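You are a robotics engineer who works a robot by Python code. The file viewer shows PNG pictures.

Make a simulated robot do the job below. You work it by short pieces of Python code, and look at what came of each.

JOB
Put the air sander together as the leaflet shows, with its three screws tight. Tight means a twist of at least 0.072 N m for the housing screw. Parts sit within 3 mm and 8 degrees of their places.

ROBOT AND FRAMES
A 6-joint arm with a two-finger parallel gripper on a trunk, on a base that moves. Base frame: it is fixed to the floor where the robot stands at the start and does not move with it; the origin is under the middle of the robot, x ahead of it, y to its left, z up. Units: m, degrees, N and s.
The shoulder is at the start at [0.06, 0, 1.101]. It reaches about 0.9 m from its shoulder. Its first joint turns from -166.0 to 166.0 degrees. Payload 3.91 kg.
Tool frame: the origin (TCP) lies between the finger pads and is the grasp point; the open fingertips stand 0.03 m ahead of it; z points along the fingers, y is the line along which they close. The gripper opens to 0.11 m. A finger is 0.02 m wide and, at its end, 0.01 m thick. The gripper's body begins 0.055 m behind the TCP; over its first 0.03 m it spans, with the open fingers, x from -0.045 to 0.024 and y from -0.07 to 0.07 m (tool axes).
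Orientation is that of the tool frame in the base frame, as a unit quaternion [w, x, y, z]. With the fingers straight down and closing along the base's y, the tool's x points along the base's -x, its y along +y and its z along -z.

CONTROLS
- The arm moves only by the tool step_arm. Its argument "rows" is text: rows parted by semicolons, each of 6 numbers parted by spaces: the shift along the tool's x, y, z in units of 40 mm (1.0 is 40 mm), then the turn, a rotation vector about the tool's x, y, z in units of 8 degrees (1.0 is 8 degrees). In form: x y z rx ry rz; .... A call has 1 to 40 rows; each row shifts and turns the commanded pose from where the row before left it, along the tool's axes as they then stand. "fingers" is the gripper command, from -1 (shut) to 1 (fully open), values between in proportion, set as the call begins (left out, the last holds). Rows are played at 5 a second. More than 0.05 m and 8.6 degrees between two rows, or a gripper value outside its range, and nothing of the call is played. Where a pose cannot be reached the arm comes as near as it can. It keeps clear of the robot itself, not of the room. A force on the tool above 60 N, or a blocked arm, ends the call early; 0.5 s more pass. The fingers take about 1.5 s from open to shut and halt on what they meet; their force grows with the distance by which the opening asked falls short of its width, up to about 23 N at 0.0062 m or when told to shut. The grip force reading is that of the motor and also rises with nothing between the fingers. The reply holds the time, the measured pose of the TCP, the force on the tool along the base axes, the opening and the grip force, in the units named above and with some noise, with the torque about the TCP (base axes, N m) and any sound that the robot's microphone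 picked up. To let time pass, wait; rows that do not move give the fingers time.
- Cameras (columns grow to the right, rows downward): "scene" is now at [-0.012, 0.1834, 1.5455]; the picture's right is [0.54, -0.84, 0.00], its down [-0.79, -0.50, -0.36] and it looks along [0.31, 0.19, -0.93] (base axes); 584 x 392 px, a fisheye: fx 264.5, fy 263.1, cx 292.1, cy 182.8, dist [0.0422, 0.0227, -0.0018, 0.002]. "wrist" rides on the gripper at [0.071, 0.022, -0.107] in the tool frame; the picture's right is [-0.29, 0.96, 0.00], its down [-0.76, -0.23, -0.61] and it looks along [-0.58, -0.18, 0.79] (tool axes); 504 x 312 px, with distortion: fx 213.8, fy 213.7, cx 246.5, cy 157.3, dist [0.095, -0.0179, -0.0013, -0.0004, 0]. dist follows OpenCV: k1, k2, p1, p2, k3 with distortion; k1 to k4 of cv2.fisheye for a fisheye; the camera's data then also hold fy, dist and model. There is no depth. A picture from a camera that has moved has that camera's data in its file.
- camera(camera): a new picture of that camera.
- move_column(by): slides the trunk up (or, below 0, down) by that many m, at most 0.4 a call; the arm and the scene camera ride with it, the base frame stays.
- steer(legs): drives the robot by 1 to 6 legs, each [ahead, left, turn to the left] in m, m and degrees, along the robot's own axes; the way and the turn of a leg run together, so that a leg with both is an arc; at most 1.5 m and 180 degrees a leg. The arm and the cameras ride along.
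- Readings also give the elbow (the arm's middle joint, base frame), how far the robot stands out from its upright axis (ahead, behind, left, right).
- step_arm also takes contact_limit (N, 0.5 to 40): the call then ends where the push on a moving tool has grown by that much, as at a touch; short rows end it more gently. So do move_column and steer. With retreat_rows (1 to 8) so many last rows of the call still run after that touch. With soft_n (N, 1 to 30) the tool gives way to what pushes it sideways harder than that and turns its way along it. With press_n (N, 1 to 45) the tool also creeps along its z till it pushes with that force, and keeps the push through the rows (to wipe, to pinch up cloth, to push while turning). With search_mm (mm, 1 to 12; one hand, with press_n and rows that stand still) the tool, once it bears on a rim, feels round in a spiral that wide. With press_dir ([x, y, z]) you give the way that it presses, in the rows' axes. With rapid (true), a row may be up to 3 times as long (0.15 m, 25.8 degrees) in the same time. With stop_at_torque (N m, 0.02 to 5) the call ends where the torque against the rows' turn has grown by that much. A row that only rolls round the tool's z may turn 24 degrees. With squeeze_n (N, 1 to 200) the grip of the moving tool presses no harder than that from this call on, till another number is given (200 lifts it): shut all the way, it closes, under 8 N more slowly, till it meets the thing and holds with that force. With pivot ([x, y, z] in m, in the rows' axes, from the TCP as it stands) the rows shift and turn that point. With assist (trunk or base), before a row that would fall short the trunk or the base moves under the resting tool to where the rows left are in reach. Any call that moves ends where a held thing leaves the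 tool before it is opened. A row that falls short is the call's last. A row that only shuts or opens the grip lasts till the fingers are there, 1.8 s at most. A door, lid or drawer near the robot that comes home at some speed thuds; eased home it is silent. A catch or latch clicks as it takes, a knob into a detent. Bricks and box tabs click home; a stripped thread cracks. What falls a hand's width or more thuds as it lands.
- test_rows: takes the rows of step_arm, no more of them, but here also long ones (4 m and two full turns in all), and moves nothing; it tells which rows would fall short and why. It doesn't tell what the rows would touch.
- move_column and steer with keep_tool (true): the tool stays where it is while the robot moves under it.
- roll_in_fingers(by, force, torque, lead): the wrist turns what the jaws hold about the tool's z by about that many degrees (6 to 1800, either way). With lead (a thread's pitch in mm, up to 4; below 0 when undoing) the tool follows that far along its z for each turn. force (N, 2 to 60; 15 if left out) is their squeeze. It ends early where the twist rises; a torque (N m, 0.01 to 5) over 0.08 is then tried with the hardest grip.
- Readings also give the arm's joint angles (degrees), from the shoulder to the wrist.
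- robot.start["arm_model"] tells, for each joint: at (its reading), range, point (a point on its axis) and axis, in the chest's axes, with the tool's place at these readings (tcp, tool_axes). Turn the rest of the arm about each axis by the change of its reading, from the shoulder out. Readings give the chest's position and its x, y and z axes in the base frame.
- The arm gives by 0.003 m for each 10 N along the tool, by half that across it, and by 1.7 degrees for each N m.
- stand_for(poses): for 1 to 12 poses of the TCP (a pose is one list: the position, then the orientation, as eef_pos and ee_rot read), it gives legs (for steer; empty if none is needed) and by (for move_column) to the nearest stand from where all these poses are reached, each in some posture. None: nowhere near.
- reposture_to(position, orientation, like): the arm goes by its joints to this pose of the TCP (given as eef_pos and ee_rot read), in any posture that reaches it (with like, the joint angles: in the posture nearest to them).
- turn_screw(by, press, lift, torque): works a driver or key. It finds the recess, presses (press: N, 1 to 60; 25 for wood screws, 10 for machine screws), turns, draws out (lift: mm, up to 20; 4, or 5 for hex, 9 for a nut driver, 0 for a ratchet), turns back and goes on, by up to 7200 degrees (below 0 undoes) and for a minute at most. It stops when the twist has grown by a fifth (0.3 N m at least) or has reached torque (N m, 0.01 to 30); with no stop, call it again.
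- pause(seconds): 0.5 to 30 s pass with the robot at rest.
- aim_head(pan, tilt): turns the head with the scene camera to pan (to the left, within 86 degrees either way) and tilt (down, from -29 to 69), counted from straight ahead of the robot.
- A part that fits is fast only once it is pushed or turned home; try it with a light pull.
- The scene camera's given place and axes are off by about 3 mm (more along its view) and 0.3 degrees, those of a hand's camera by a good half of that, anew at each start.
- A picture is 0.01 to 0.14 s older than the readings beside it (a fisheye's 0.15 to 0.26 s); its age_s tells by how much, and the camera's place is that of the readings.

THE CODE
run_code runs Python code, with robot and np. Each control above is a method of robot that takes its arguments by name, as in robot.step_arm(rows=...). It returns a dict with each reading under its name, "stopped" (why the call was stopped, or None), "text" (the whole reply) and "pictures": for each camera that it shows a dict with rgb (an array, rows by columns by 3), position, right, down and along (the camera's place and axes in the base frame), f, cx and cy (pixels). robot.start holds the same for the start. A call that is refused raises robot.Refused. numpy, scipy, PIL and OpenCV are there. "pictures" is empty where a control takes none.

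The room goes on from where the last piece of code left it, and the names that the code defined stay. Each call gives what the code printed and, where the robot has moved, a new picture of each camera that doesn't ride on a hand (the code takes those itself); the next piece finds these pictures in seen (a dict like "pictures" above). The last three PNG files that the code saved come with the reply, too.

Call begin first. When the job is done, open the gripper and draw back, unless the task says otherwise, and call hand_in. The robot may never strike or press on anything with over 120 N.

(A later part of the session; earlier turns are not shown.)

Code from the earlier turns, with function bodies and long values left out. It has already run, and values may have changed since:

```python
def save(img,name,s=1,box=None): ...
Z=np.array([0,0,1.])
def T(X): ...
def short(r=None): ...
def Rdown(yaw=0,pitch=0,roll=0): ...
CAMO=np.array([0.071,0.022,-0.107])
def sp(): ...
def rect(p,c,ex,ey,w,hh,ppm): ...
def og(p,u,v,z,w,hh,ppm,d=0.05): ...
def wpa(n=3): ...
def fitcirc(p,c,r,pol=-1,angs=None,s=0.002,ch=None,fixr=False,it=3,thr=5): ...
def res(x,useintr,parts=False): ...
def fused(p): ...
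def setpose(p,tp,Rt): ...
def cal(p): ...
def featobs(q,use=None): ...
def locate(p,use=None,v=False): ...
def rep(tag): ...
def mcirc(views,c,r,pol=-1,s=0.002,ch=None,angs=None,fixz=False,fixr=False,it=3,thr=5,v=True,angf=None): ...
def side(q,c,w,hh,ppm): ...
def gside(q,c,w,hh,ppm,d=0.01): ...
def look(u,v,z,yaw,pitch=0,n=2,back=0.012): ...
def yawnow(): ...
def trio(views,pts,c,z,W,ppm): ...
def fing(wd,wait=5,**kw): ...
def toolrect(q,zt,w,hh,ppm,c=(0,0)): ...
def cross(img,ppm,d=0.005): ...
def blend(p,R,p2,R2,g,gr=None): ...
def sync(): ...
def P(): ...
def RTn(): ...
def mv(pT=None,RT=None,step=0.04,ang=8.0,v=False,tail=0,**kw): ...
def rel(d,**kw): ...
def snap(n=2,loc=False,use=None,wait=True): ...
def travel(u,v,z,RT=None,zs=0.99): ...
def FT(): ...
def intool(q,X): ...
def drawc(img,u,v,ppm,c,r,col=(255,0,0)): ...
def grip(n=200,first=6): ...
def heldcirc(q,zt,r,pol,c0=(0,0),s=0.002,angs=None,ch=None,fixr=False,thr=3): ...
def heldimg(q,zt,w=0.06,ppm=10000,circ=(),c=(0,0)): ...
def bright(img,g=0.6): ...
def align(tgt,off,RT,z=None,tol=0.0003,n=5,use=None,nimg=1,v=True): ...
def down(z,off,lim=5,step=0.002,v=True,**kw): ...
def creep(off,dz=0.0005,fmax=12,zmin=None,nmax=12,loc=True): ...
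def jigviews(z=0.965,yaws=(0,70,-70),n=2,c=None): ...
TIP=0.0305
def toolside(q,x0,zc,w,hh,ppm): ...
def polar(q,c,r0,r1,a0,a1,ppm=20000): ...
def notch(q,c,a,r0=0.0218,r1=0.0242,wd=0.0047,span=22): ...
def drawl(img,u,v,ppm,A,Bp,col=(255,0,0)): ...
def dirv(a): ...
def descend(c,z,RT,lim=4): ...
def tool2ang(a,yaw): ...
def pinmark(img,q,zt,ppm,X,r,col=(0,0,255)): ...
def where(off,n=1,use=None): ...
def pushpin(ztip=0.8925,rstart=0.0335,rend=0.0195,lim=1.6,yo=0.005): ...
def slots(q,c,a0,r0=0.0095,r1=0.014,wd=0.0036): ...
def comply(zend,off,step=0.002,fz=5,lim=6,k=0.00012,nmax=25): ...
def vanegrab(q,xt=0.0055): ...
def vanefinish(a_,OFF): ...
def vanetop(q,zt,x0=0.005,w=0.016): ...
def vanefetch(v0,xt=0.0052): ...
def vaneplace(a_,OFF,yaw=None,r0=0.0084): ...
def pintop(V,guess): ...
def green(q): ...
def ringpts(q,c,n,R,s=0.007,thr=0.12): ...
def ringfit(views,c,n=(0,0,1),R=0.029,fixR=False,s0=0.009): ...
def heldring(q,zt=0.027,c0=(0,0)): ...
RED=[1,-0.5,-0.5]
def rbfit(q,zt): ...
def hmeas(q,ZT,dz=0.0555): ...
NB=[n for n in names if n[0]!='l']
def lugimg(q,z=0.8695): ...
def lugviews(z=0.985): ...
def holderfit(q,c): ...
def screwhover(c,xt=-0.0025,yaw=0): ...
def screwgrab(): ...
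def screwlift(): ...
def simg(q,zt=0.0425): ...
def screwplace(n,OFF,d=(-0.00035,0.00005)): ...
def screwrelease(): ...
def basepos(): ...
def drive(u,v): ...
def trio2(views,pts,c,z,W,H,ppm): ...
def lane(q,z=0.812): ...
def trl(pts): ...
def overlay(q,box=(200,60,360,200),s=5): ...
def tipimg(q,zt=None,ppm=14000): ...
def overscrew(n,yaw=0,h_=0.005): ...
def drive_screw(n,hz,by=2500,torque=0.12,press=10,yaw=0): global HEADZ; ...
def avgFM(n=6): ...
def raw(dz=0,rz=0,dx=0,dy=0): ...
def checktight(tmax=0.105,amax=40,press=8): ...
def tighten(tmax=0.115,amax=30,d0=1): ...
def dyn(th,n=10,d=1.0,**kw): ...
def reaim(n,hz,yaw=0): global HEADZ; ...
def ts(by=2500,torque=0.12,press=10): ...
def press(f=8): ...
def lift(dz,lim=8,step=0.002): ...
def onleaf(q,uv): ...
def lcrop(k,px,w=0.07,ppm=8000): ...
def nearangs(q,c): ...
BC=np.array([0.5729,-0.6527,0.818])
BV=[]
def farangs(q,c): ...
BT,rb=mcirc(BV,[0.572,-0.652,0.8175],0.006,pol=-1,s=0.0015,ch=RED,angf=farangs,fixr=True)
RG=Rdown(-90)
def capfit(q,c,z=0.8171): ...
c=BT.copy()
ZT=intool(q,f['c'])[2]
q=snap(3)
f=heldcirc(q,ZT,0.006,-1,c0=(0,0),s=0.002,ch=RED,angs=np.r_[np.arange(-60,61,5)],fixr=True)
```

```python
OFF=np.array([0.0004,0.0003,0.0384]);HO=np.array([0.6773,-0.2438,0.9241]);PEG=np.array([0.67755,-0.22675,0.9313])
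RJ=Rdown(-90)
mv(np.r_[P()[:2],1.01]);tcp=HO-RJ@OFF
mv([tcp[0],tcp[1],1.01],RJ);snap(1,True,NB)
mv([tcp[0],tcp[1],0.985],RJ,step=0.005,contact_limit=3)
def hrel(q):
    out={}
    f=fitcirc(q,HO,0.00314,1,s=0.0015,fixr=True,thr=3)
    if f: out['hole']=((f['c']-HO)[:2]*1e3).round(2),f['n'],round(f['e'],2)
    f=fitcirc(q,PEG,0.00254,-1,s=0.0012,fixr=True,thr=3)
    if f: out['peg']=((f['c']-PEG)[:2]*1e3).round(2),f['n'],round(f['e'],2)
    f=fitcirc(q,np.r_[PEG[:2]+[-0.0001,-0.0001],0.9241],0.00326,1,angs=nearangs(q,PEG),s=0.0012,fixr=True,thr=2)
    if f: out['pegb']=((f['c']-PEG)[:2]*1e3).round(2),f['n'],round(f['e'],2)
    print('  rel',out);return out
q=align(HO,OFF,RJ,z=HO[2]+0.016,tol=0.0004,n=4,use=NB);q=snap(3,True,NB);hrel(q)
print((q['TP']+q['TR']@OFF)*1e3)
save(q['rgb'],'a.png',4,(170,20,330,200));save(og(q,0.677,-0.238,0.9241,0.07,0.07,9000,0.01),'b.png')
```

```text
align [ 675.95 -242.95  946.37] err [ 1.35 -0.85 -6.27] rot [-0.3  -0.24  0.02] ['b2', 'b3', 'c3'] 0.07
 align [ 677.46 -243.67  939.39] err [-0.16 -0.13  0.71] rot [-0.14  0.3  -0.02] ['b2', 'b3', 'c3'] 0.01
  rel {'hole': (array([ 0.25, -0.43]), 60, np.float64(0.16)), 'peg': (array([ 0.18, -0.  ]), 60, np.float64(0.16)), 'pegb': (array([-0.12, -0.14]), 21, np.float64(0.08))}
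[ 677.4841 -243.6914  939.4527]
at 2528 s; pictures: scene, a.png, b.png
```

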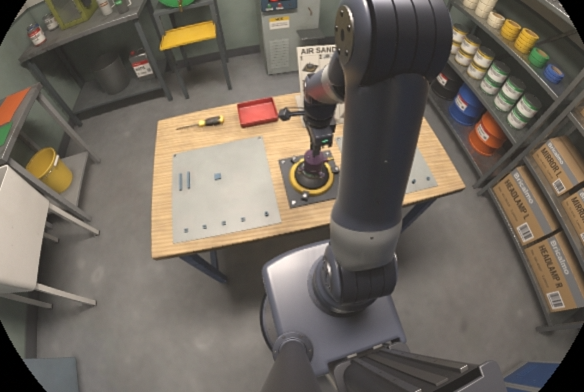

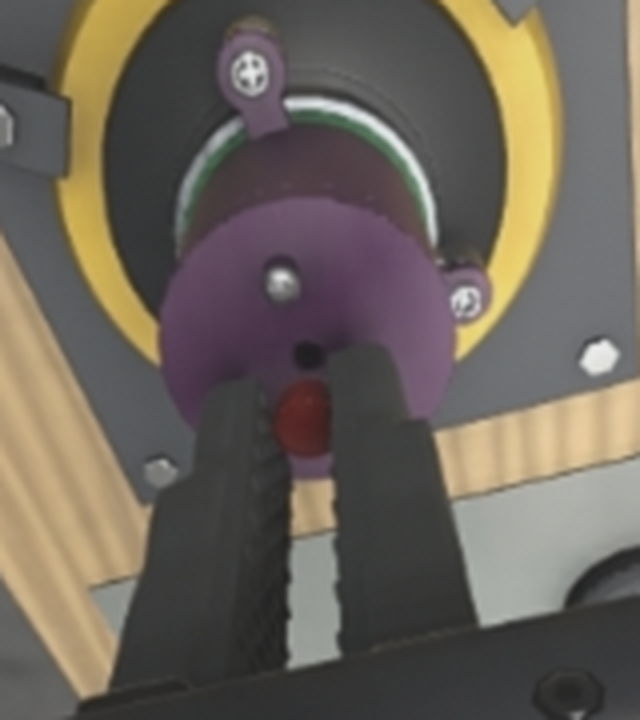

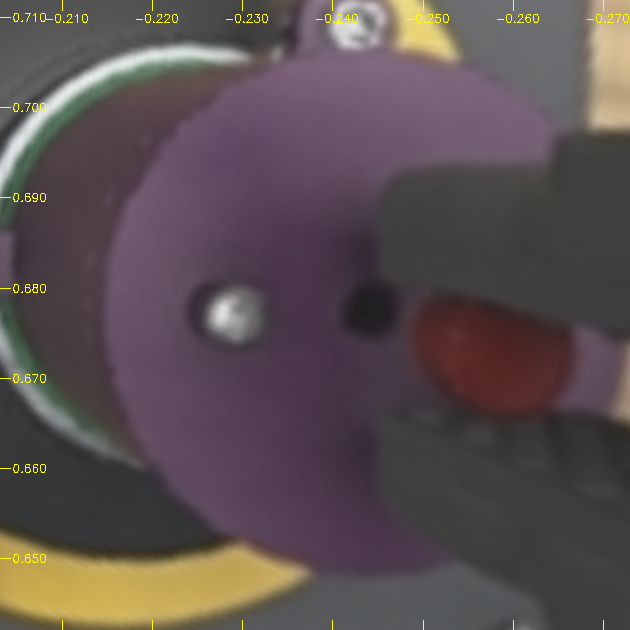

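```python
tg=HO+[0.0001,-0.0002,0]
down(HO[2]+0.006,OFF,lim=2.5,step=0.002)
q=align(tg,OFF,RJ,z=HO[2]+0.003,tol=0.0003,n=5,use=NB);hrel(q)
comply(HO[2]-0.004,OFF,step=0.001,fz=2.5,nmax=12)
q=where(OFF,2,NB)
save(q['rgb'],'a.png',4,(170,40,330,200))
```

```text
down: pt [ 677.5 -243.7  930.2] read [ 678.4 -243.8  930.7] F [-0.9  0.3  0.4] 
 align [ 677.85 -243.91  930.68] err [-0.45 -0.09 -3.58] rot [-0.1   0.25  0.02] ['b2', 'c3'] 0.02
 align [ 677.08 -244.38  926.24] err [0.32 0.38 0.86] rot [-0.12  0.27  0.01] ['b2', 'c3'] 0.01
 align [ 677.17 -244.33  926.37] err [0.23 0.33 0.73] rot [-0.12  0.28  0.  ] ['b2', 'c3'] 0.01
 align [ 677.38 -244.07  927.63] err [ 0.02  0.07 -0.53] rot [ 0.32 -0.28 -0.  ] ['b2', 'c3'] 0.01
  rel {'hole': (array([-0.17,  0.01]), 52, np.float64(0.21)), 'peg': (array([ 0.47, -0.2 ]), 60, np.float64(0.16)), 'pegb': (array([-0.28,  0.08]), 21, np.float64(0.03))}
  z 926.6 read 927.4 F [ 0.1 -0.2 -0.1] M [ 0.    0.01 -0.03] w 0.0105 
  z 925.5 read 924.6 F [ 0.1 -0.  -0. ] M [ 0.02 -0.01  0.  ] w 0.0105 
  z 924.6 read 925.5 F [-0.2  0.1 -0. ] M [-0.01  0.    0.01] w 0.0105 
  z 923.7 read 924.2 F [0.4 0.1 0.4] M [-0.01  0.   -0.01] w 0.0105 
  z 922.7 read 923.2 F [ 0.1  0.2 -0.3] M [-0.01  0.01  0.01] w 0.0105 
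  z 921.8 read 922.4 F [ 0.2 -0.3  0. ] M [-0.02 -0.01 -0.02] w 0.0105 
  z 920.8 read 920.7 F [-0.1 -0.1  0.2] M [-0.02 -0.01  0.  ] w 0.0105 
  z 920.1 read 919.8 F [-0.3 -0.2 -0. ] M [ 0.02  0.   -0.02] w 0.0105 
 where [ 677.2  -243.46  920.45] F [-0.4 -0.   0.1] M [ 0.02 -0.01 -0.02] ['b2', 'c3'] 0.01
at 2540 s; pictures: scene, a.png
```

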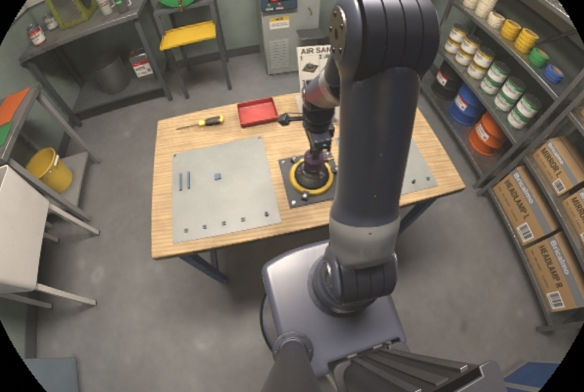

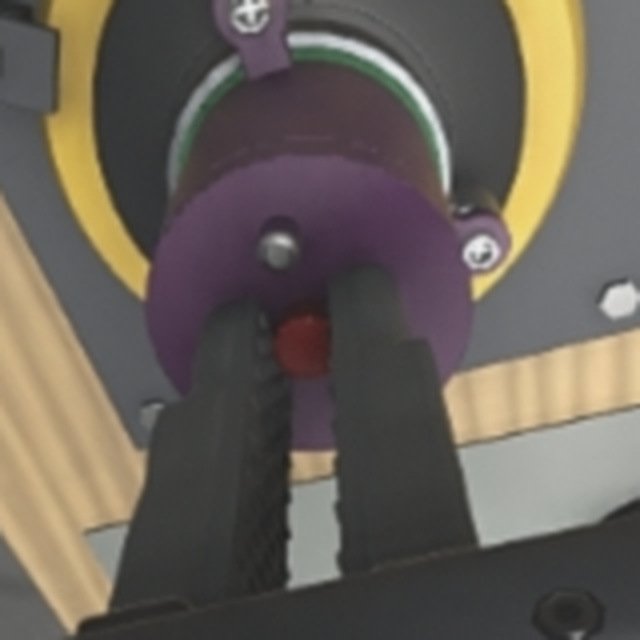

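```python
comply(HO[2]-0.0105,OFF,step=0.0008,fz=4,nmax=12)
q=where(OFF,2,NB);print('fingertips',q['TP'][2]-TIP)
save(q['rgb'],'a.png',4,(170,40,330,200))
```

```text
z 919.8 read 921.8 F [ 0.1 -0.2  0.3] M [-0.02  0.02 -0.02] w 0.0105 
  z 919.2 read 921.3 F [-1.1 -0.2 -0.1] M [-0.03  0.03  0.  ] w 0.0105 
  z 918.5 read 919.1 F [-1.7 -0.5 -0.1] M [-0.04  0.03  0.  ] w 0.0105 
  z 917.7 read 917.4 F [-0.2 -1.2  0.7] M [-0.06 -0.01 -0.02] w 0.0105 
  z 916.9 read 917.3 F [ 0.7 -2.1  4.1] M [-0.02 -0.03 -0.01] w 0.0105 
 where [ 677.28 -243.26  917.95] F [ 0.9 -2.1  3.6] M [-0.02 -0.   -0.04] ['b2', 'c3'] 0.01
fingertips 0.9258562916458042
at 2546 s; pictures: scene, a.png
```

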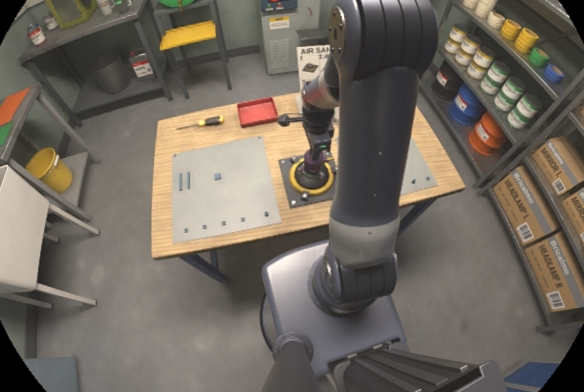

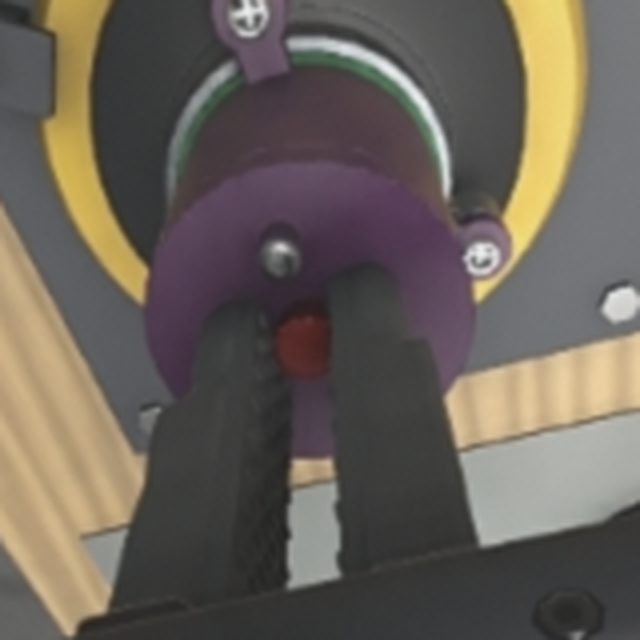

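```python
rel([0.0001,-0.0004,0],tail=2);print(FT())
comply(HO[2]-0.0115,OFF,step=0.0005,fz=8.5,nmax=8)
q=where(OFF,2,NB);print('fingertips',q['TP'][2]-TIP)
f=heldcirc(q,ZT,0.006,-1,c0=(0,0),s=0.002,ch=RED,angs=np.r_[np.arange(-25,35,3)],fixr=True);print(f['t'],f['e'],f['n'])
save(heldimg(q,ZT,0.04,14000),'b.png')
```

```text
[ 0.2892 -2.1954  3.69  ]
  z 916.4 read 917.3 F [0.8 0.9 6.4] M [ 0.05 -0.01  0.01] w 0.0105 
  z 915.9 read 917.3 F [0.8 1.  9. ] M [ 0.05 -0.03 -0.02] w 0.0105 
 where [ 677.25 -243.39  917.83] F [0.7 1.1 8.6] M [0.04 0.   0.  ] ['b2', 'c3'] 0.03
fingertips 0.9257328694111483
[ 0.0001 -0.0008  0.0246] 0.23320062174863632 20
at 2549 s; pictures: scene, b.png
```

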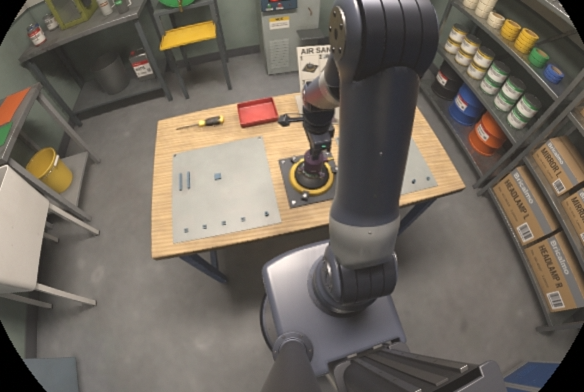

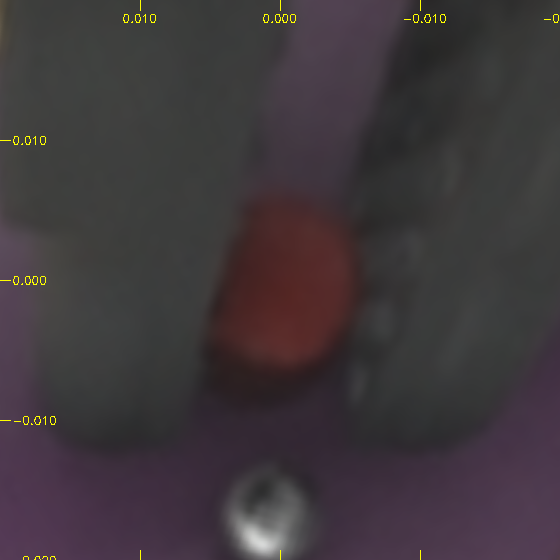

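```python
for k in range(8):
    r=rel([0,0,0.0005],tail=3);F_=FT();q=locate(wpa(1),NB)
    print('cmd %.1f vis %.2f'%((P()+RTn()@OFF)[2]*1e3,(q['TP']+q['TR']@OFF)[2]*1e3),F_.round(1),[l for l in r['text'].split('\n') if 'heard' in l])
    if F_[2]<-2.5: break
```

```text
cmd 916.4 vis 917.81 [-0.8  1.2  6.6] []
cmd 916.9 vis 917.80 [-1.1 -0.5  6.3] []
cmd 917.4 vis 917.81 [-1.4 -1.1  6.6] []
cmd 917.9 vis 917.77 [-1.3 -1.3  3.5] []
cmd 918.4 vis 917.78 [-1.3 -1.2  3.9] []
cmd 918.7 vis 917.82 [ 0.8 -0.3  1.4] []
cmd 918.9 vis 917.76 [0.8 0.3 1.1] []
cmd 919.3 vis 918.53 [-0.2  0.  -0. ] []
at 2556 s; pictures: scene
```

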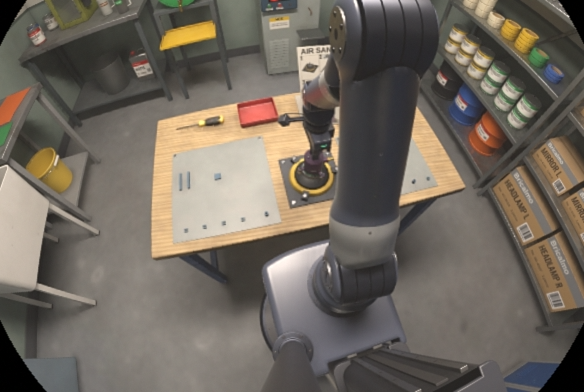

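```python
comply(0.9165,OFF,step=0.0006,fz=1.5,nmax=6)
fing(0.02,5);lift(0.02,lim=3,step=0.003)
fing(0.07,3)
BV2=[]
for y in (-90,-20,50):
    mv([0.6773,-0.2438,0.985],Rdown(y));BV2.append(snap(3,True,NB))
mcirc(BV2,[0.6773,-0.2438,0.9318],0.006,pol=-1,s=0.0015,ch=RED,angf=farangs,fixr=True)
save(np.hstack([og(q,0.677,-0.238,0.9241,0.04,0.04,10000,0.01) for q in BV2]),'a.png')
```

```text
z 918.6 read 918.0 F [0.3 0.2 0. ] M [0.04 0.02 0.  ] w 0.0105 
  z 918.0 read 917.6 F [ 0.  -0.2  1. ] M [-0.01  0.01  0.05] w 0.0105 
  z 917.4 read 917.6 F [-0.8 -0.9  4. ] M [0.01 0.02 0.01] w 0.0105 
circle c [ 677.29 -243.56  931.71] r 6.00 n 87 med 0.08
at 2570 s; pictures: scene, a.png
```

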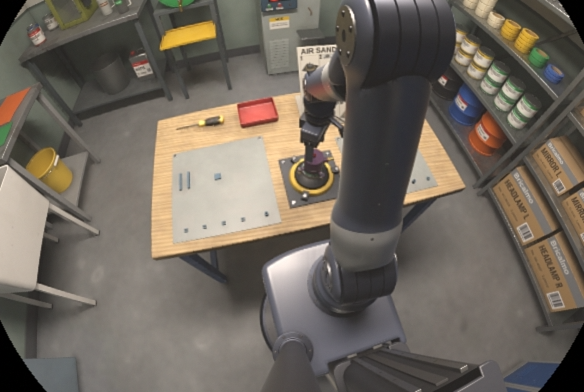

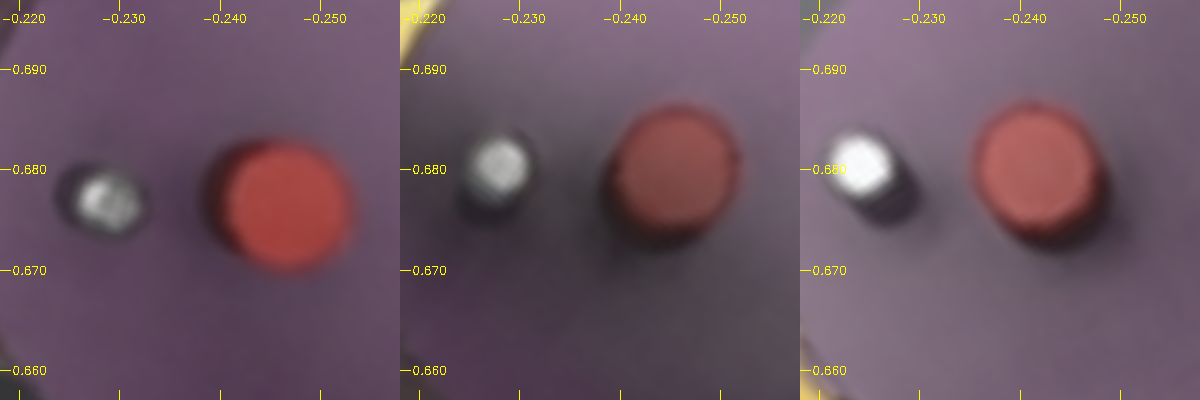

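```python
def lowview(c,yaw=0,pitch=48,dist=0.15,offang=14,n=3,zs=1.03):
    RT=Rdown(yaw,pitch)
    d=RT@np.array([-np.sin(np.radians(offang))*0.96,-np.sin(np.radians(offang))*0.29,np.cos(np.radians(offang))])
    tcp=np.array(c)-d*dist-RT@CAMO
    print('tcp',tcp,'tips',tcp+RT@[0,0,0.03],'cam',tcp+RT@CAMO,'elev',np.degrees(np.arcsin(-d[2])))
    return tcp,RT
print(CAMO)
tcp,RT=lowview([0.6773,-0.2438,0.928],0,55,0.15,15)
```

```text
[ 0.071  0.022 -0.107]
tcp [ 0.6656 -0.2545  0.9774] tips [ 0.6902 -0.2545  0.9602] cam [ 0.5372 -0.2325  0.9806] elev 20.517938890735095
at 2570 s; pictures: none, as the robot has not moved
```

```python
mv([0.6773,-0.2438,1.02],Rdown(0))
try:
    mv([tcp[0],tcp[1],1.02],RT);mv(tcp,RT,step=0.01,contact_limit=4);short()
    q=snap(4,True,NB);print(q['O'])
    save(q['rgb'],'a.png',2);save(bright(gside(q,[0.6773,-0.2400,0.915],0.08,0.06,12000,0.005),0.8),'b.png')
except Exception as e: print(e)
```

```text
TEST: would fall short: row 5, 6, 7 (row 5: the arm can't take that pose from this posture; short by 0.001 m and 3.0 degrees; another posture of the arm reaches the last pose; with assist the robot looks for a place from which the rows are in reach)
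unreachable
at 2572 s; pictures: scene
```

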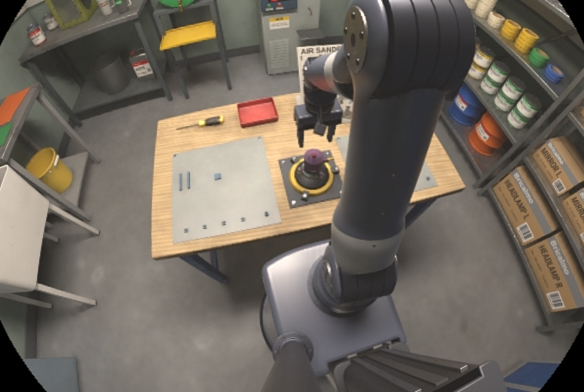

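```python
tcp,RT=lowview([0.6773,-0.2438,0.928],-55,55,0.15,15)
try:
    mv([0.6773,-0.2438,1.02],Rdown(-55))
    mv([tcp[0],tcp[1],1.02],RT);mv(tcp,RT,step=0.01,contact_limit=4);short()
    q=snap(4,True,NB);print(q['O'])
    save(q['rgb'],'a.png',2);save(bright(gside(q,[0.6773,-0.2438,0.915],0.08,0.06,12000,0.005),0.8),'b.png')
except Exception as e: print(e)
```

```text
tcp [ 0.6618 -0.2404  0.9774] tips [ 0.6759 -0.2605  0.9602] cam [ 0.6062 -0.1226  0.9806] elev 20.517938890735095
t 2578.0 TCP(T) [ 0.6633 -0.2424  0.9774] z [ 0.468 -0.67  -0.576] x [-0.327  0.474 -0.817] F [-0.4  0.   0.5] M [-0.   -0.03  0.  ] w 0.0705 gf 0.1 J [-20.9, 35.0, 0.0, 123.8, -87.2, 52.9, 154.1]  
   >> joints allow a turn about the tool's z of: [10.0, -320.0]
[]
at 2578 s; pictures: scene, a.png, b.png
```

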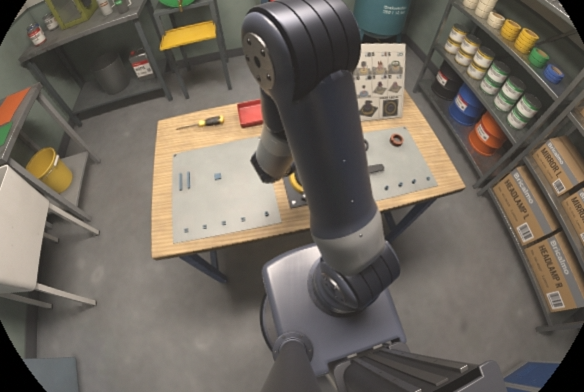

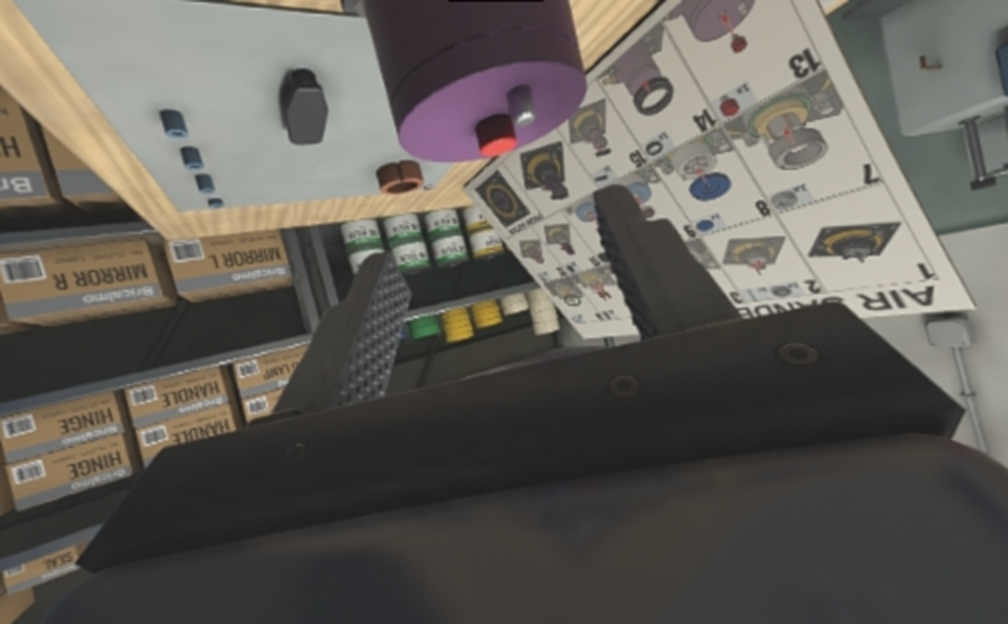

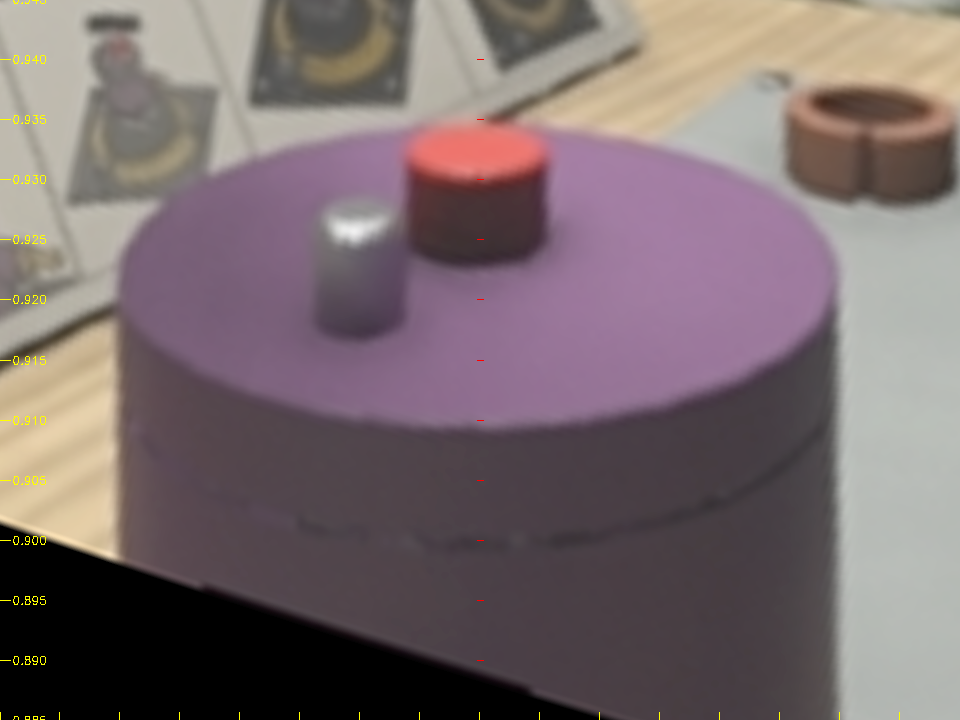

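```python
mv(np.r_[P()[:2],1.02]);mv([0.6773,-0.2438,1.02],Rdown(-55));mv([0.6773,-0.2438,1.0],Rdown(-90))
fing(0,8,squeeze_n=200);short()
RJ=Rdown(-90);OT=np.array([0.0,0.0003,TIP])
mv([0.677,-0.2445,0.975],RJ,step=0.005,contact_limit=3)
q=align(np.array([0.6773,-0.2448]),OT,RJ,z=0.936,tol=0.0006,n=3,use=NB)
def pushdown(off,fmax,zmin,dz=0.0007,nmax=25):
    for k in range(nmax):
        r=rel([0,0,-dz],tail=3);F_=FT();q=locate(wpa(1),NB)
        hd=[l for l in r['text'].split('\n') if 'heard' in l]
        print('cmd %.1f vis %.2f'%((P()+RTn()@off)[2]*1e3,(q['TP']+q['TR']@off)[2]*1e3),F_.round(1),T(r['moment']).round(2),r['grip_width'],hd or '')
        if F_[2]>fmax or (P()+RTn()@off)[2]<zmin or hd: break
    return r
r=pushdown(OT,19,0.922)
```

```text
t 2585.0 TCP(T) [ 0.6775 -0.2453  0.9994] z [-0.002 -0.001 -1.   ] x [ 0.     1.    -0.001] F [ 0.3 -0.2  0. ] M [ 0.02  0.05 -0.01] w 0.0001 gf 18.2 J [6.7, 26.1, 0.0, 104.2, 0.0, 49.8, 84.6]  
   >> mean force: [-0.06, -0.18, 0.01] | joints allow a turn about the tool's z of: [80.0, -250.0]
 align [ 676.55 -243.35  944.32] err [ 0.75 -1.45 -8.32] rot [ 0.04 -0.19 -0.02] ['b2', 'b3', 'c3'] 0.05
 align [ 677.48 -245.15  936.12] err [-0.18  0.35 -0.12] rot [-0.02 -0.14  0.  ] ['b2', 'b3', 'c3'] 0.04
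cmd 935.5 vis 935.54 [0.1 0.2 0. ] [-0.01  0.01  0.02] 0.0001 
cmd 934.9 vis 934.56 [ 0.1 -0.  -0.1] [-0.01 -0.01  0.01] 0.0001 
cmd 934.1 vis 933.71 [-0.1 -0.4  0.4] [-0.05  0.01 -0.01] 0.0001 
cmd 933.4 vis 932.98 [ 0.1 -0.4  0.1] [ 0.07 -0.02  0.01] 0.0001 
cmd 932.6 vis 932.47 [-0.2 -0.3 -0.2] [0.   0.03 0.03] 0.0001 
cmd 932.0 vis 932.51 [-0.2  0.  -0. ] [0.01 0.03 0.03] 0.0001 
cmd 931.3 vis 932.65 [ 0.6 -1.2  3.2] [ 0.   -0.04 -0.02] 0.0001 
cmd 930.6 vis 932.24 [ 0.7 -1.2  3.1] [-0.06  0.01 -0.02] 0.0001 
cmd 929.9 vis 932.39 [-1.9 -0.9  6.4] [-0.01  0.03  0.  ] 0.0001 
cmd 929.2 vis 932.37 [-2.5 -1.2  8.7] [-0.01  0.04 -0.02] 0.0001 
cmd 928.5 vis 932.32 [-2.5 -1.  12. ] [-0.03  0.09  0.  ] 0.0001 
cmd 927.8 vis 932.31 [-2.8 -0.6 14.1] [0.01 0.05 0.02] 0.0001 
cmd 927.1 vis 932.26 [-2.8 -1.3 13.9] [0.03 0.09 0.02] 0.0001 
cmd 926.4 vis 931.98 [-1.3 -1.8 16.4] [-0.03  0.02  0.02] 0.0001 
cmd 925.7 vis 931.77 [-0.6  0.9 19. ] [ 0.06  0.06 -0.01] 0.0001 
cmd 925.0 vis 931.92 [-1.1  1.5 21.1] [ 0.05  0.03 -0.02] 0.0001
at 2603 s; pictures: scene
```

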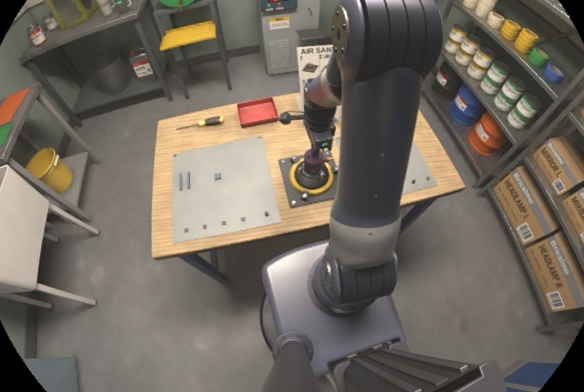

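```python
rel([0,0,0.008],step=0.002);lift(0.02,lim=5,step=0.004)
mv(np.r_[P()[:2],1.0]);fing(0.11,4)
GC=np.array([0.7643,-0.4499,0.821])
mv([GC[0]-0.005,GC[1],1.0],Rdown(-60))
GV=[]
for y in (-60,0,60):
    mv([GC[0]-0.005,GC[1],0.895],Rdown(y),step=0.02);GV.append(snap(3))
short()
save(np.vstack([np.hstack([bright(og(q,GC[0],GC[1],0.821,0.10,0.10,5500,0.01),0.6) for q in GV]),np.hstack([bright(gside(q,[GC[0],GC[1],0.812],0.10,0.10,5500,0.01),0.6) for q in GV])]),'a.png')
```

```text
t 2617.3 TCP(T) [ 0.758  -0.45    0.8939] z [-0.002  0.002 -1.   ] x [-0.5   -0.866 -0.001] F [-0.7  0.6  0.5] M [-0.    0.02  0.03] w 0.11 gf 0.1 J [29.4, 53.7, 0.0, 77.5, 0.0, 48.8, -88.0]  
   >> mean force: [-0.03, -0.01, -0.08]
at 2617 s; pictures: scene, a.png
```

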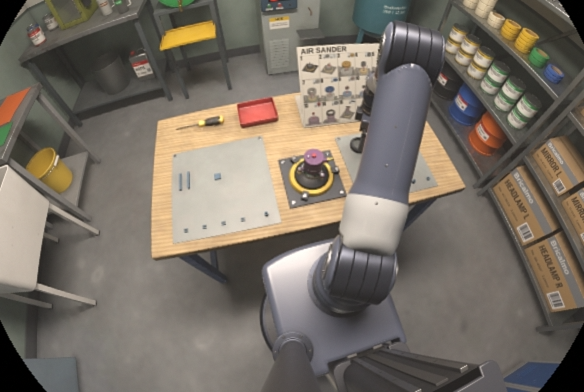

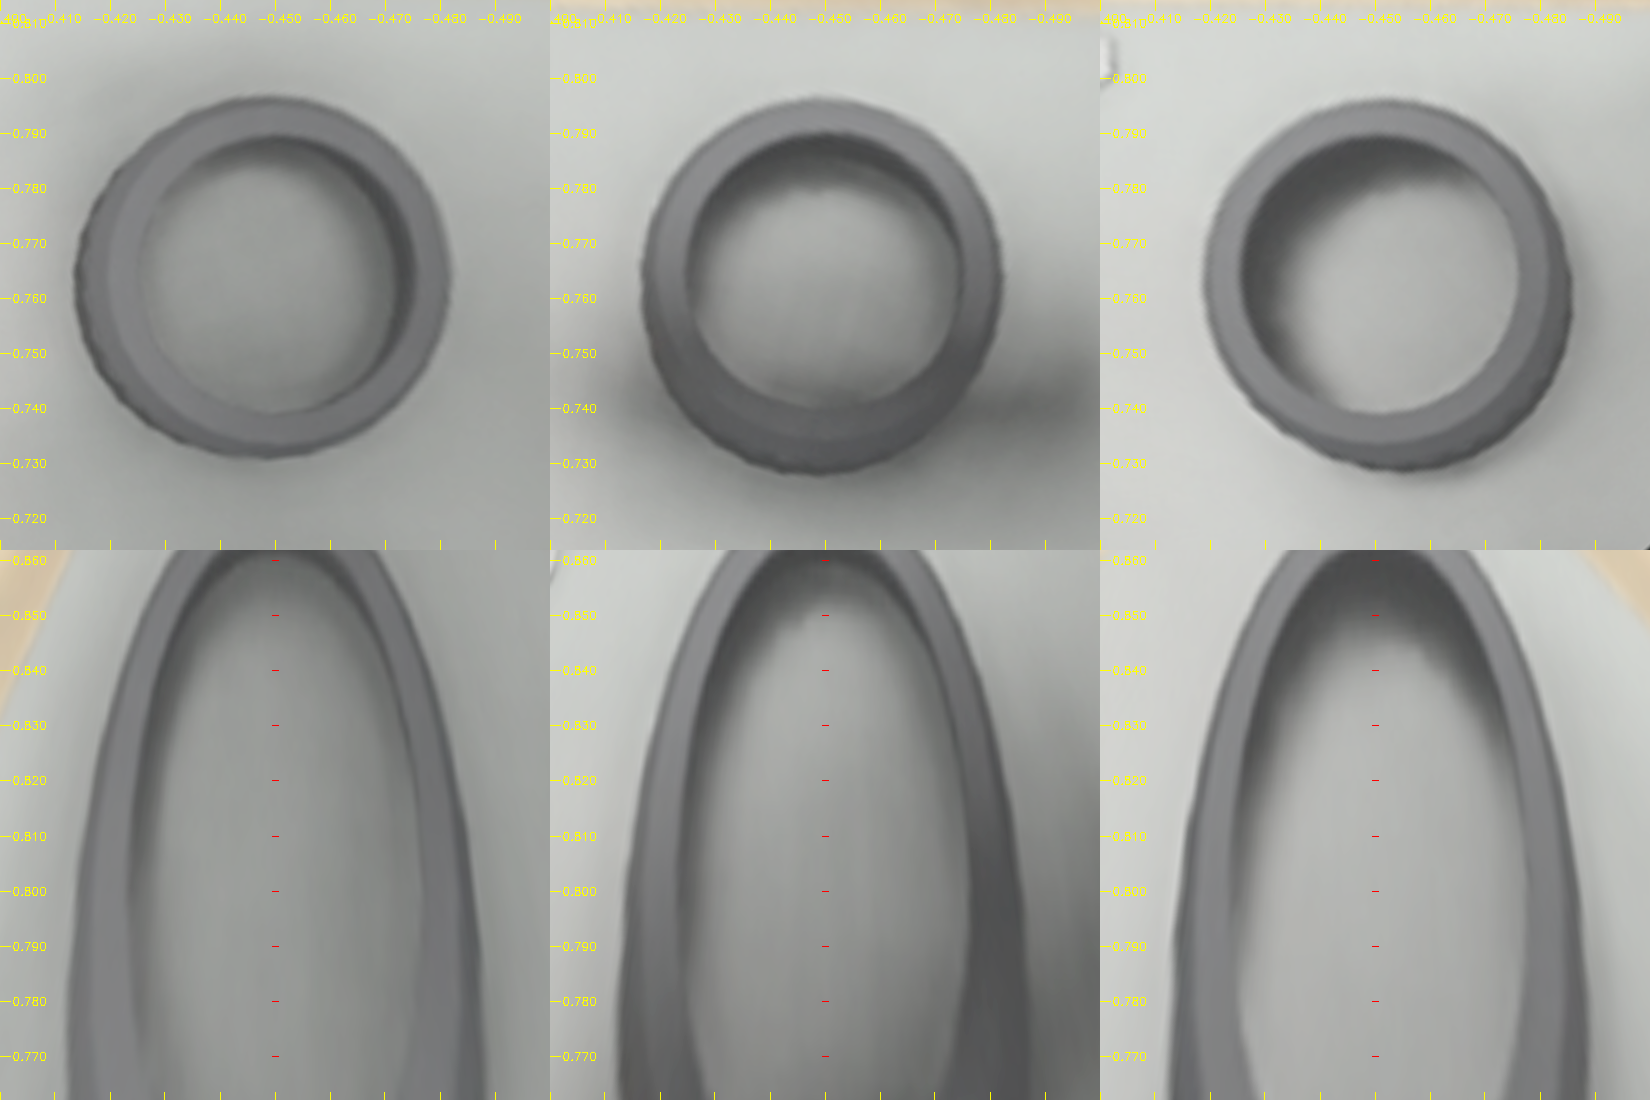

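```python
GC1,r1=mcirc(GV,[0.7645,-0.4502,0.821],0.0253,pol=1,s=0.0015,angf=farangs,thr=2)
mv(np.r_[P()[:2],0.99]);fing(0.09,2)
tcp,RT=lowview([0.654,-0.445,0.810],15,55,0.15,15)
mv([tcp[0],tcp[1],0.99],Rdown(15))
try:
    mv([tcp[0],tcp[1],0.95],RT);mv(tcp,RT,step=0.01,contact_limit=4);short()
    LW1=q=snap(4)
    save(q['rgb'],'a.png',2);save(bright(rect(q,[0.654,-0.461,0.812],[0,-1,0],Z,0.11,0.05,12000),0.55),'b.png')
except Exception as e: print(e)
```

```text
circle c [ 764.5  -450.41  820.75] r 25.37 n 87 med 0.12
tcp [ 0.6455 -0.4584  0.8594] tips [ 0.6692 -0.452   0.8422] cam [ 0.5158 -0.4704  0.8626] elev 20.517938890735095
t 2626.7 TCP(T) [ 0.6451 -0.4594  0.8593] z [ 0.793  0.21  -0.571] x [-0.551 -0.152 -0.821] F [-0.1  0.1 -0.7] M [0.01 0.01 0.  ] w 0.09 gf 0.1 J [60.6, 59.9, 0.0, 108.3, 97.4, 52.8, -166.0]  
   >> joints allow a turn about the tool's z of: [330.0, 0.0]
at 2627 s; pictures: scene, a.png, b.png
```

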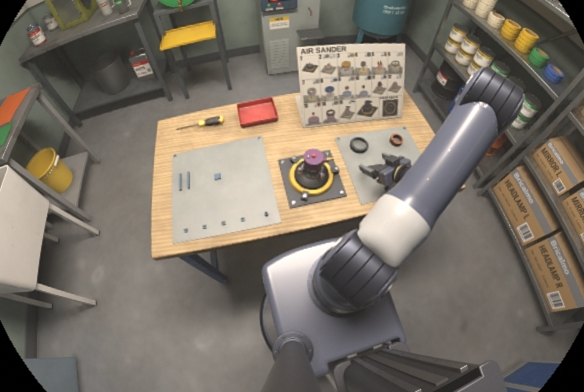

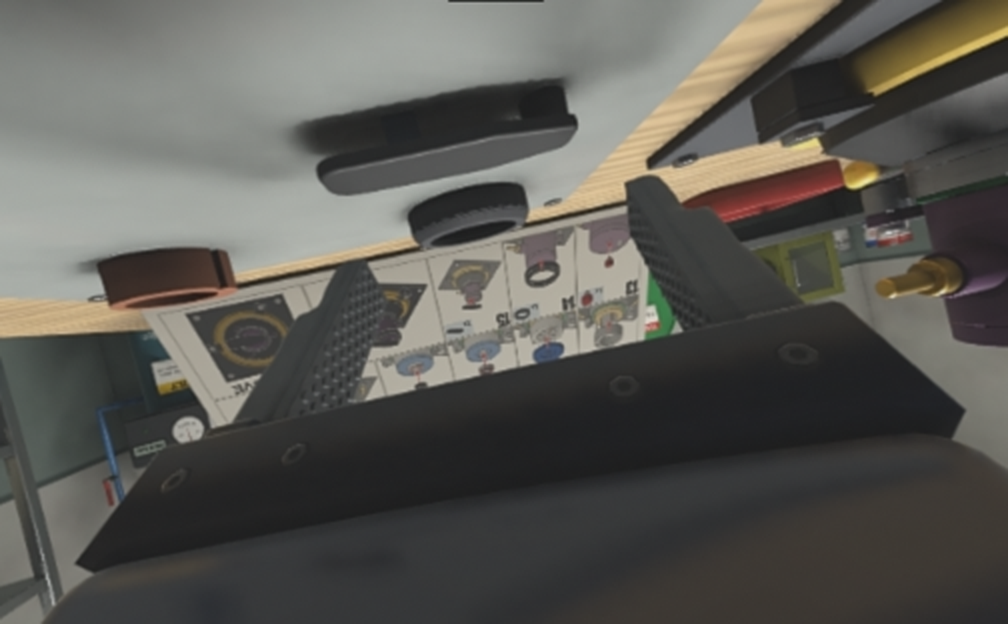

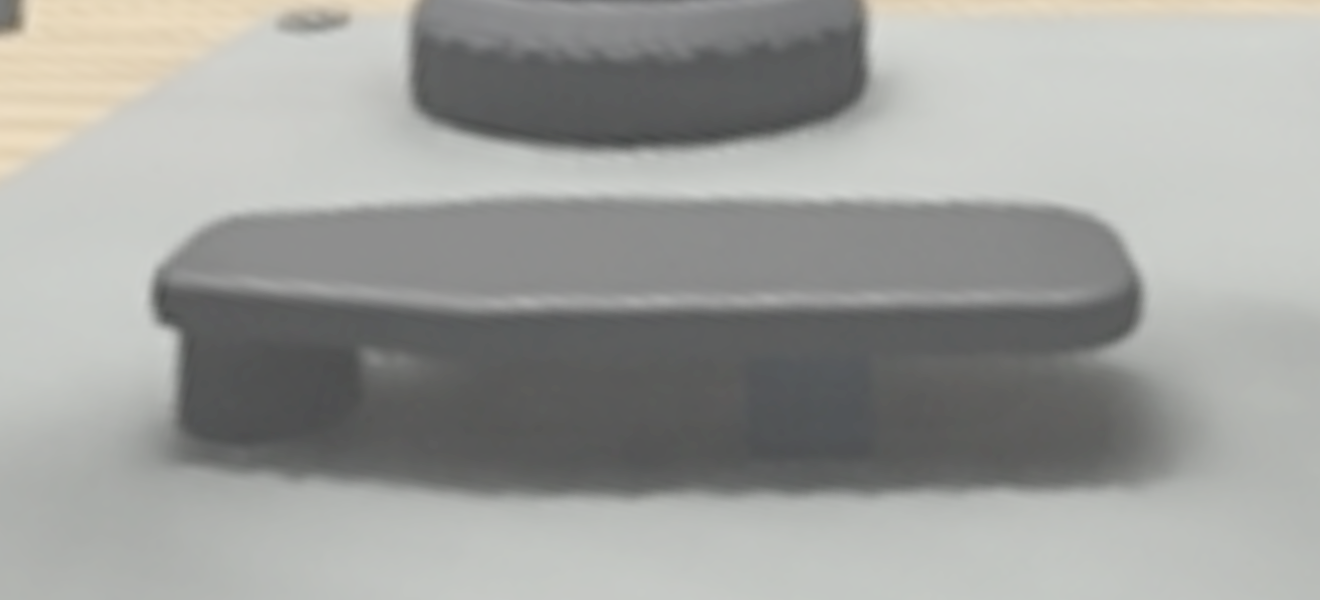

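```python
fing(0.06,3)
try:
    mv(P()+[0,0.036,0.004],Rdown(13,52),step=0.006,ang=2,contact_limit=3);short()
    LW2=q=snap(4)
    save(bright(rect(q,[0.654,-0.461,0.812],[0,-1,0],Z,0.11,0.05,12000),0.55),'b.png')
except Exception as e: print(e)
mv(np.r_[P()[:2],0.95],step=0.02);mv([0.654,-0.46,0.97],Rdown(15));fing(0.09,3)
LVW=[]
for y,p in ((0,(0.665,-0.455)),(90,(0.654,-0.45)),(0,None),(-90,(0.654,-0.47))):
    if p is None: mv([0.654,-0.46,0.93],Rdown(y));continue
    mv([p[0],p[1],0.93],Rdown(y));mv([p[0],p[1],0.90],Rdown(y),step=0.01,contact_limit=3);LVW.append(snap(3));mv([p[0],p[1],0.93])
save(np.vstack([bright(og(q,0.654,-0.461,0.8175,0.11,0.045,11000,0.01),0.6) for q in LVW]),'a.png')
```

```text
t 2630.2 TCP(T) [ 0.645  -0.4218  0.8627] z [ 0.77   0.178 -0.613] x [-0.599 -0.132 -0.79 ] F [-0.2 -0.   0. ] M [0.02 0.02 0.  ] w 0.0598 gf 0.1 J [55.5, 57.3, 0.0, 115.0, 106.7, 49.5, -170.2]  
   >> joints allow a turn about the tool's z of: [340.0, 0.0]
at 2653 s; pictures: scene, b.png, a.png
```

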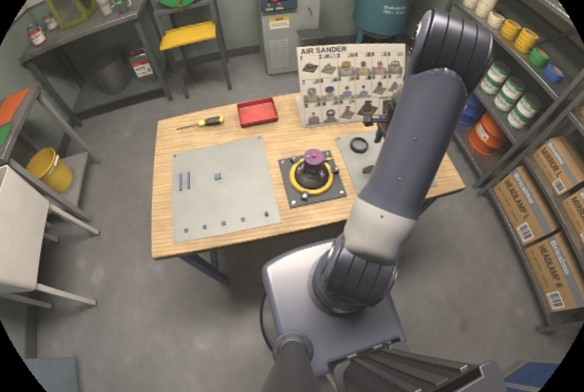

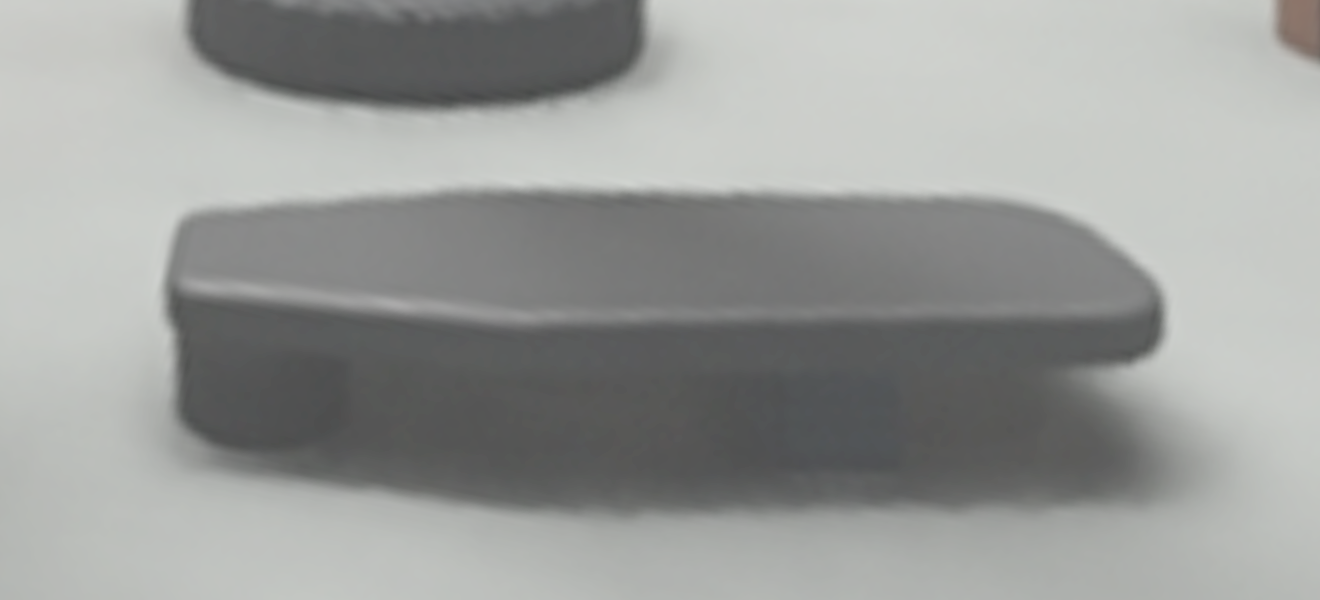

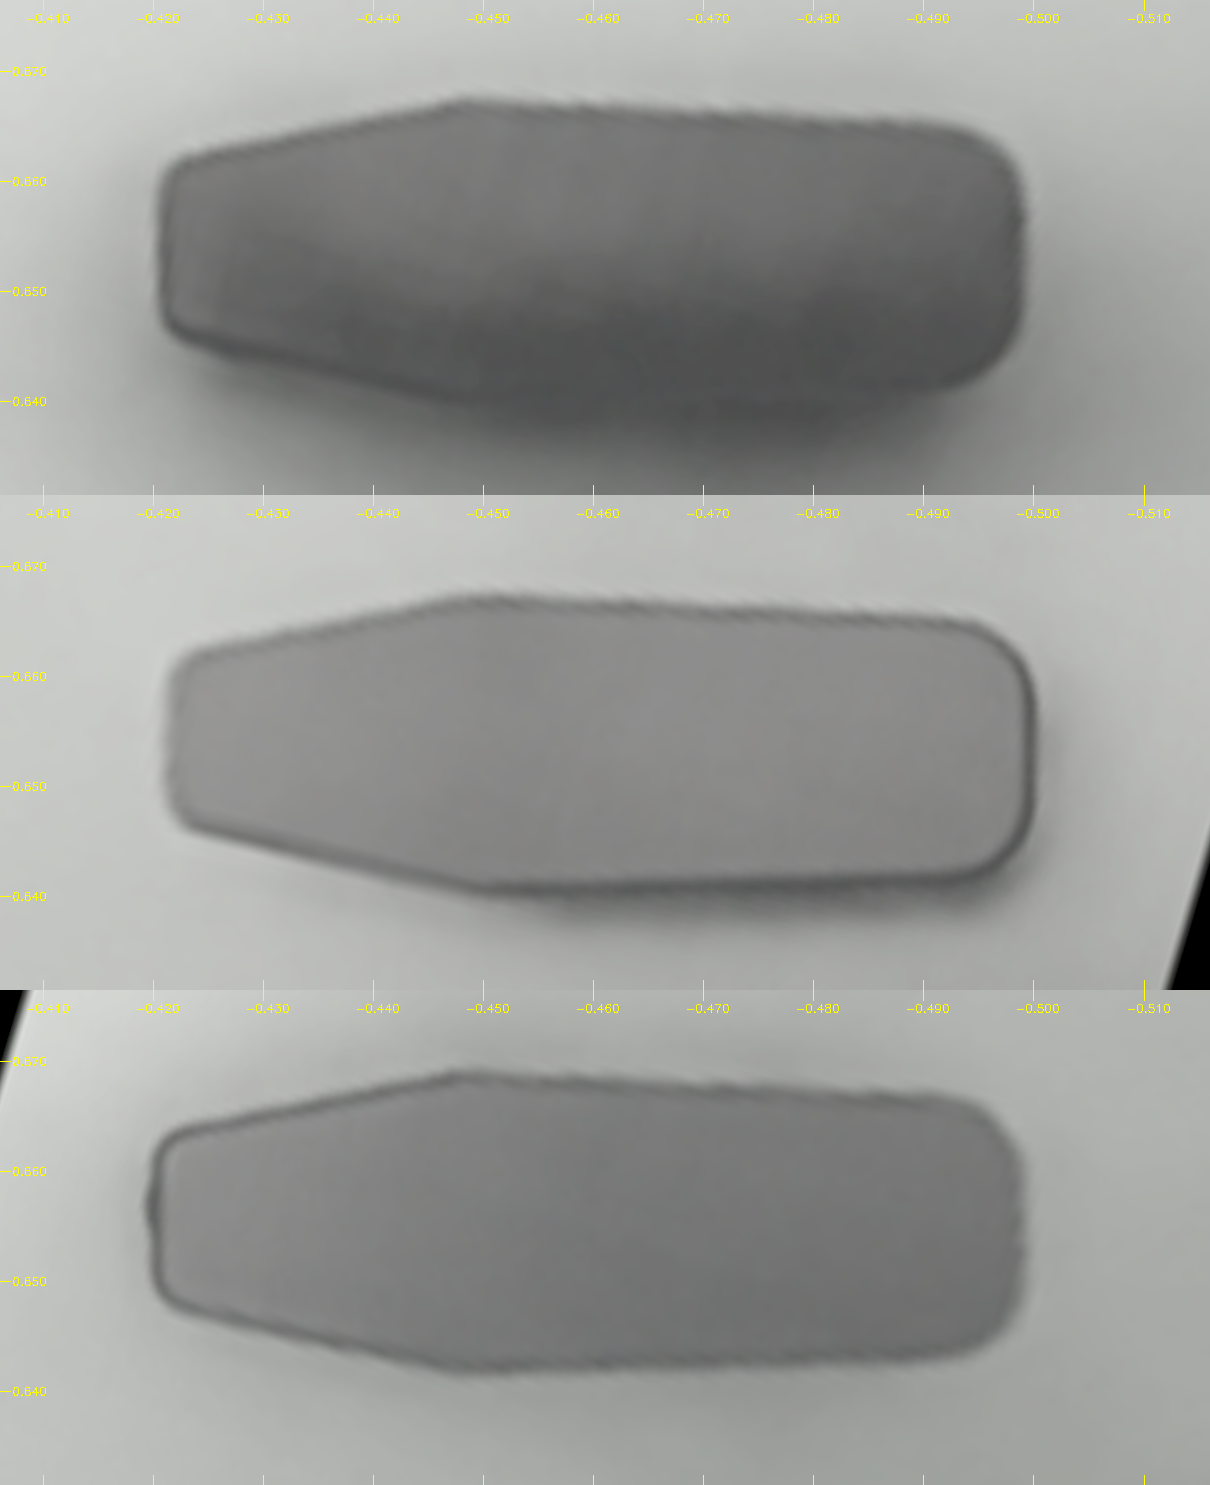

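```python
mv([0.654,-0.46,0.95],Rdown(-20));RG=Rdown(45)
GC=np.array([0.7645,-0.4504,0.8208])
mv([GC[0],GC[1],0.95],RG);fing(0.088,3)
mv([GC[0],GC[1],0.87],RG,step=0.01,contact_limit=3)
def ringfit2(q,c):
    return fitcirc(q,c,0.02537,1,angs=farangs(q,c),s=0.002,fixr=True,thr=2)
for z in (0.853,0.8375):
    q=snap(2);f=ringfit2(q,GC);t=intool(q,f['c']);print(' ring in tool',t,round(f['e'],2),f['n'],q['TP'])
    d=RG@np.array([t[0]-0.0,t[1]-0.0003,0]);r=mv(np.r_[(P()+d)[:2],z],RG,step=0.003,contact_limit=2.5)
    if r['stopped']: break
q=snap(3);f=ringfit2(q,GC);print(' ring in tool',intool(q,f['c']),round(f['e'],2),q['TP'],P(),FT())
save(q['rgb'],'a.png',2)
```

```text
ring in tool [ 0.0001 -0.0008  0.0489] 0.1 29 [ 0.7646 -0.4491  0.8697]
 ring in tool [0.0001 0.0004 0.0313] 0.05 28 [ 0.765  -0.4501  0.8521]
 ring in tool [-0.0004  0.0008  0.0171] 0.1 [ 0.7652 -0.4511  0.8379] [ 0.765  -0.4507  0.8377] [-0.0497 -0.5067 -0.23  ]
at 2667 s; pictures: scene, a.png
```

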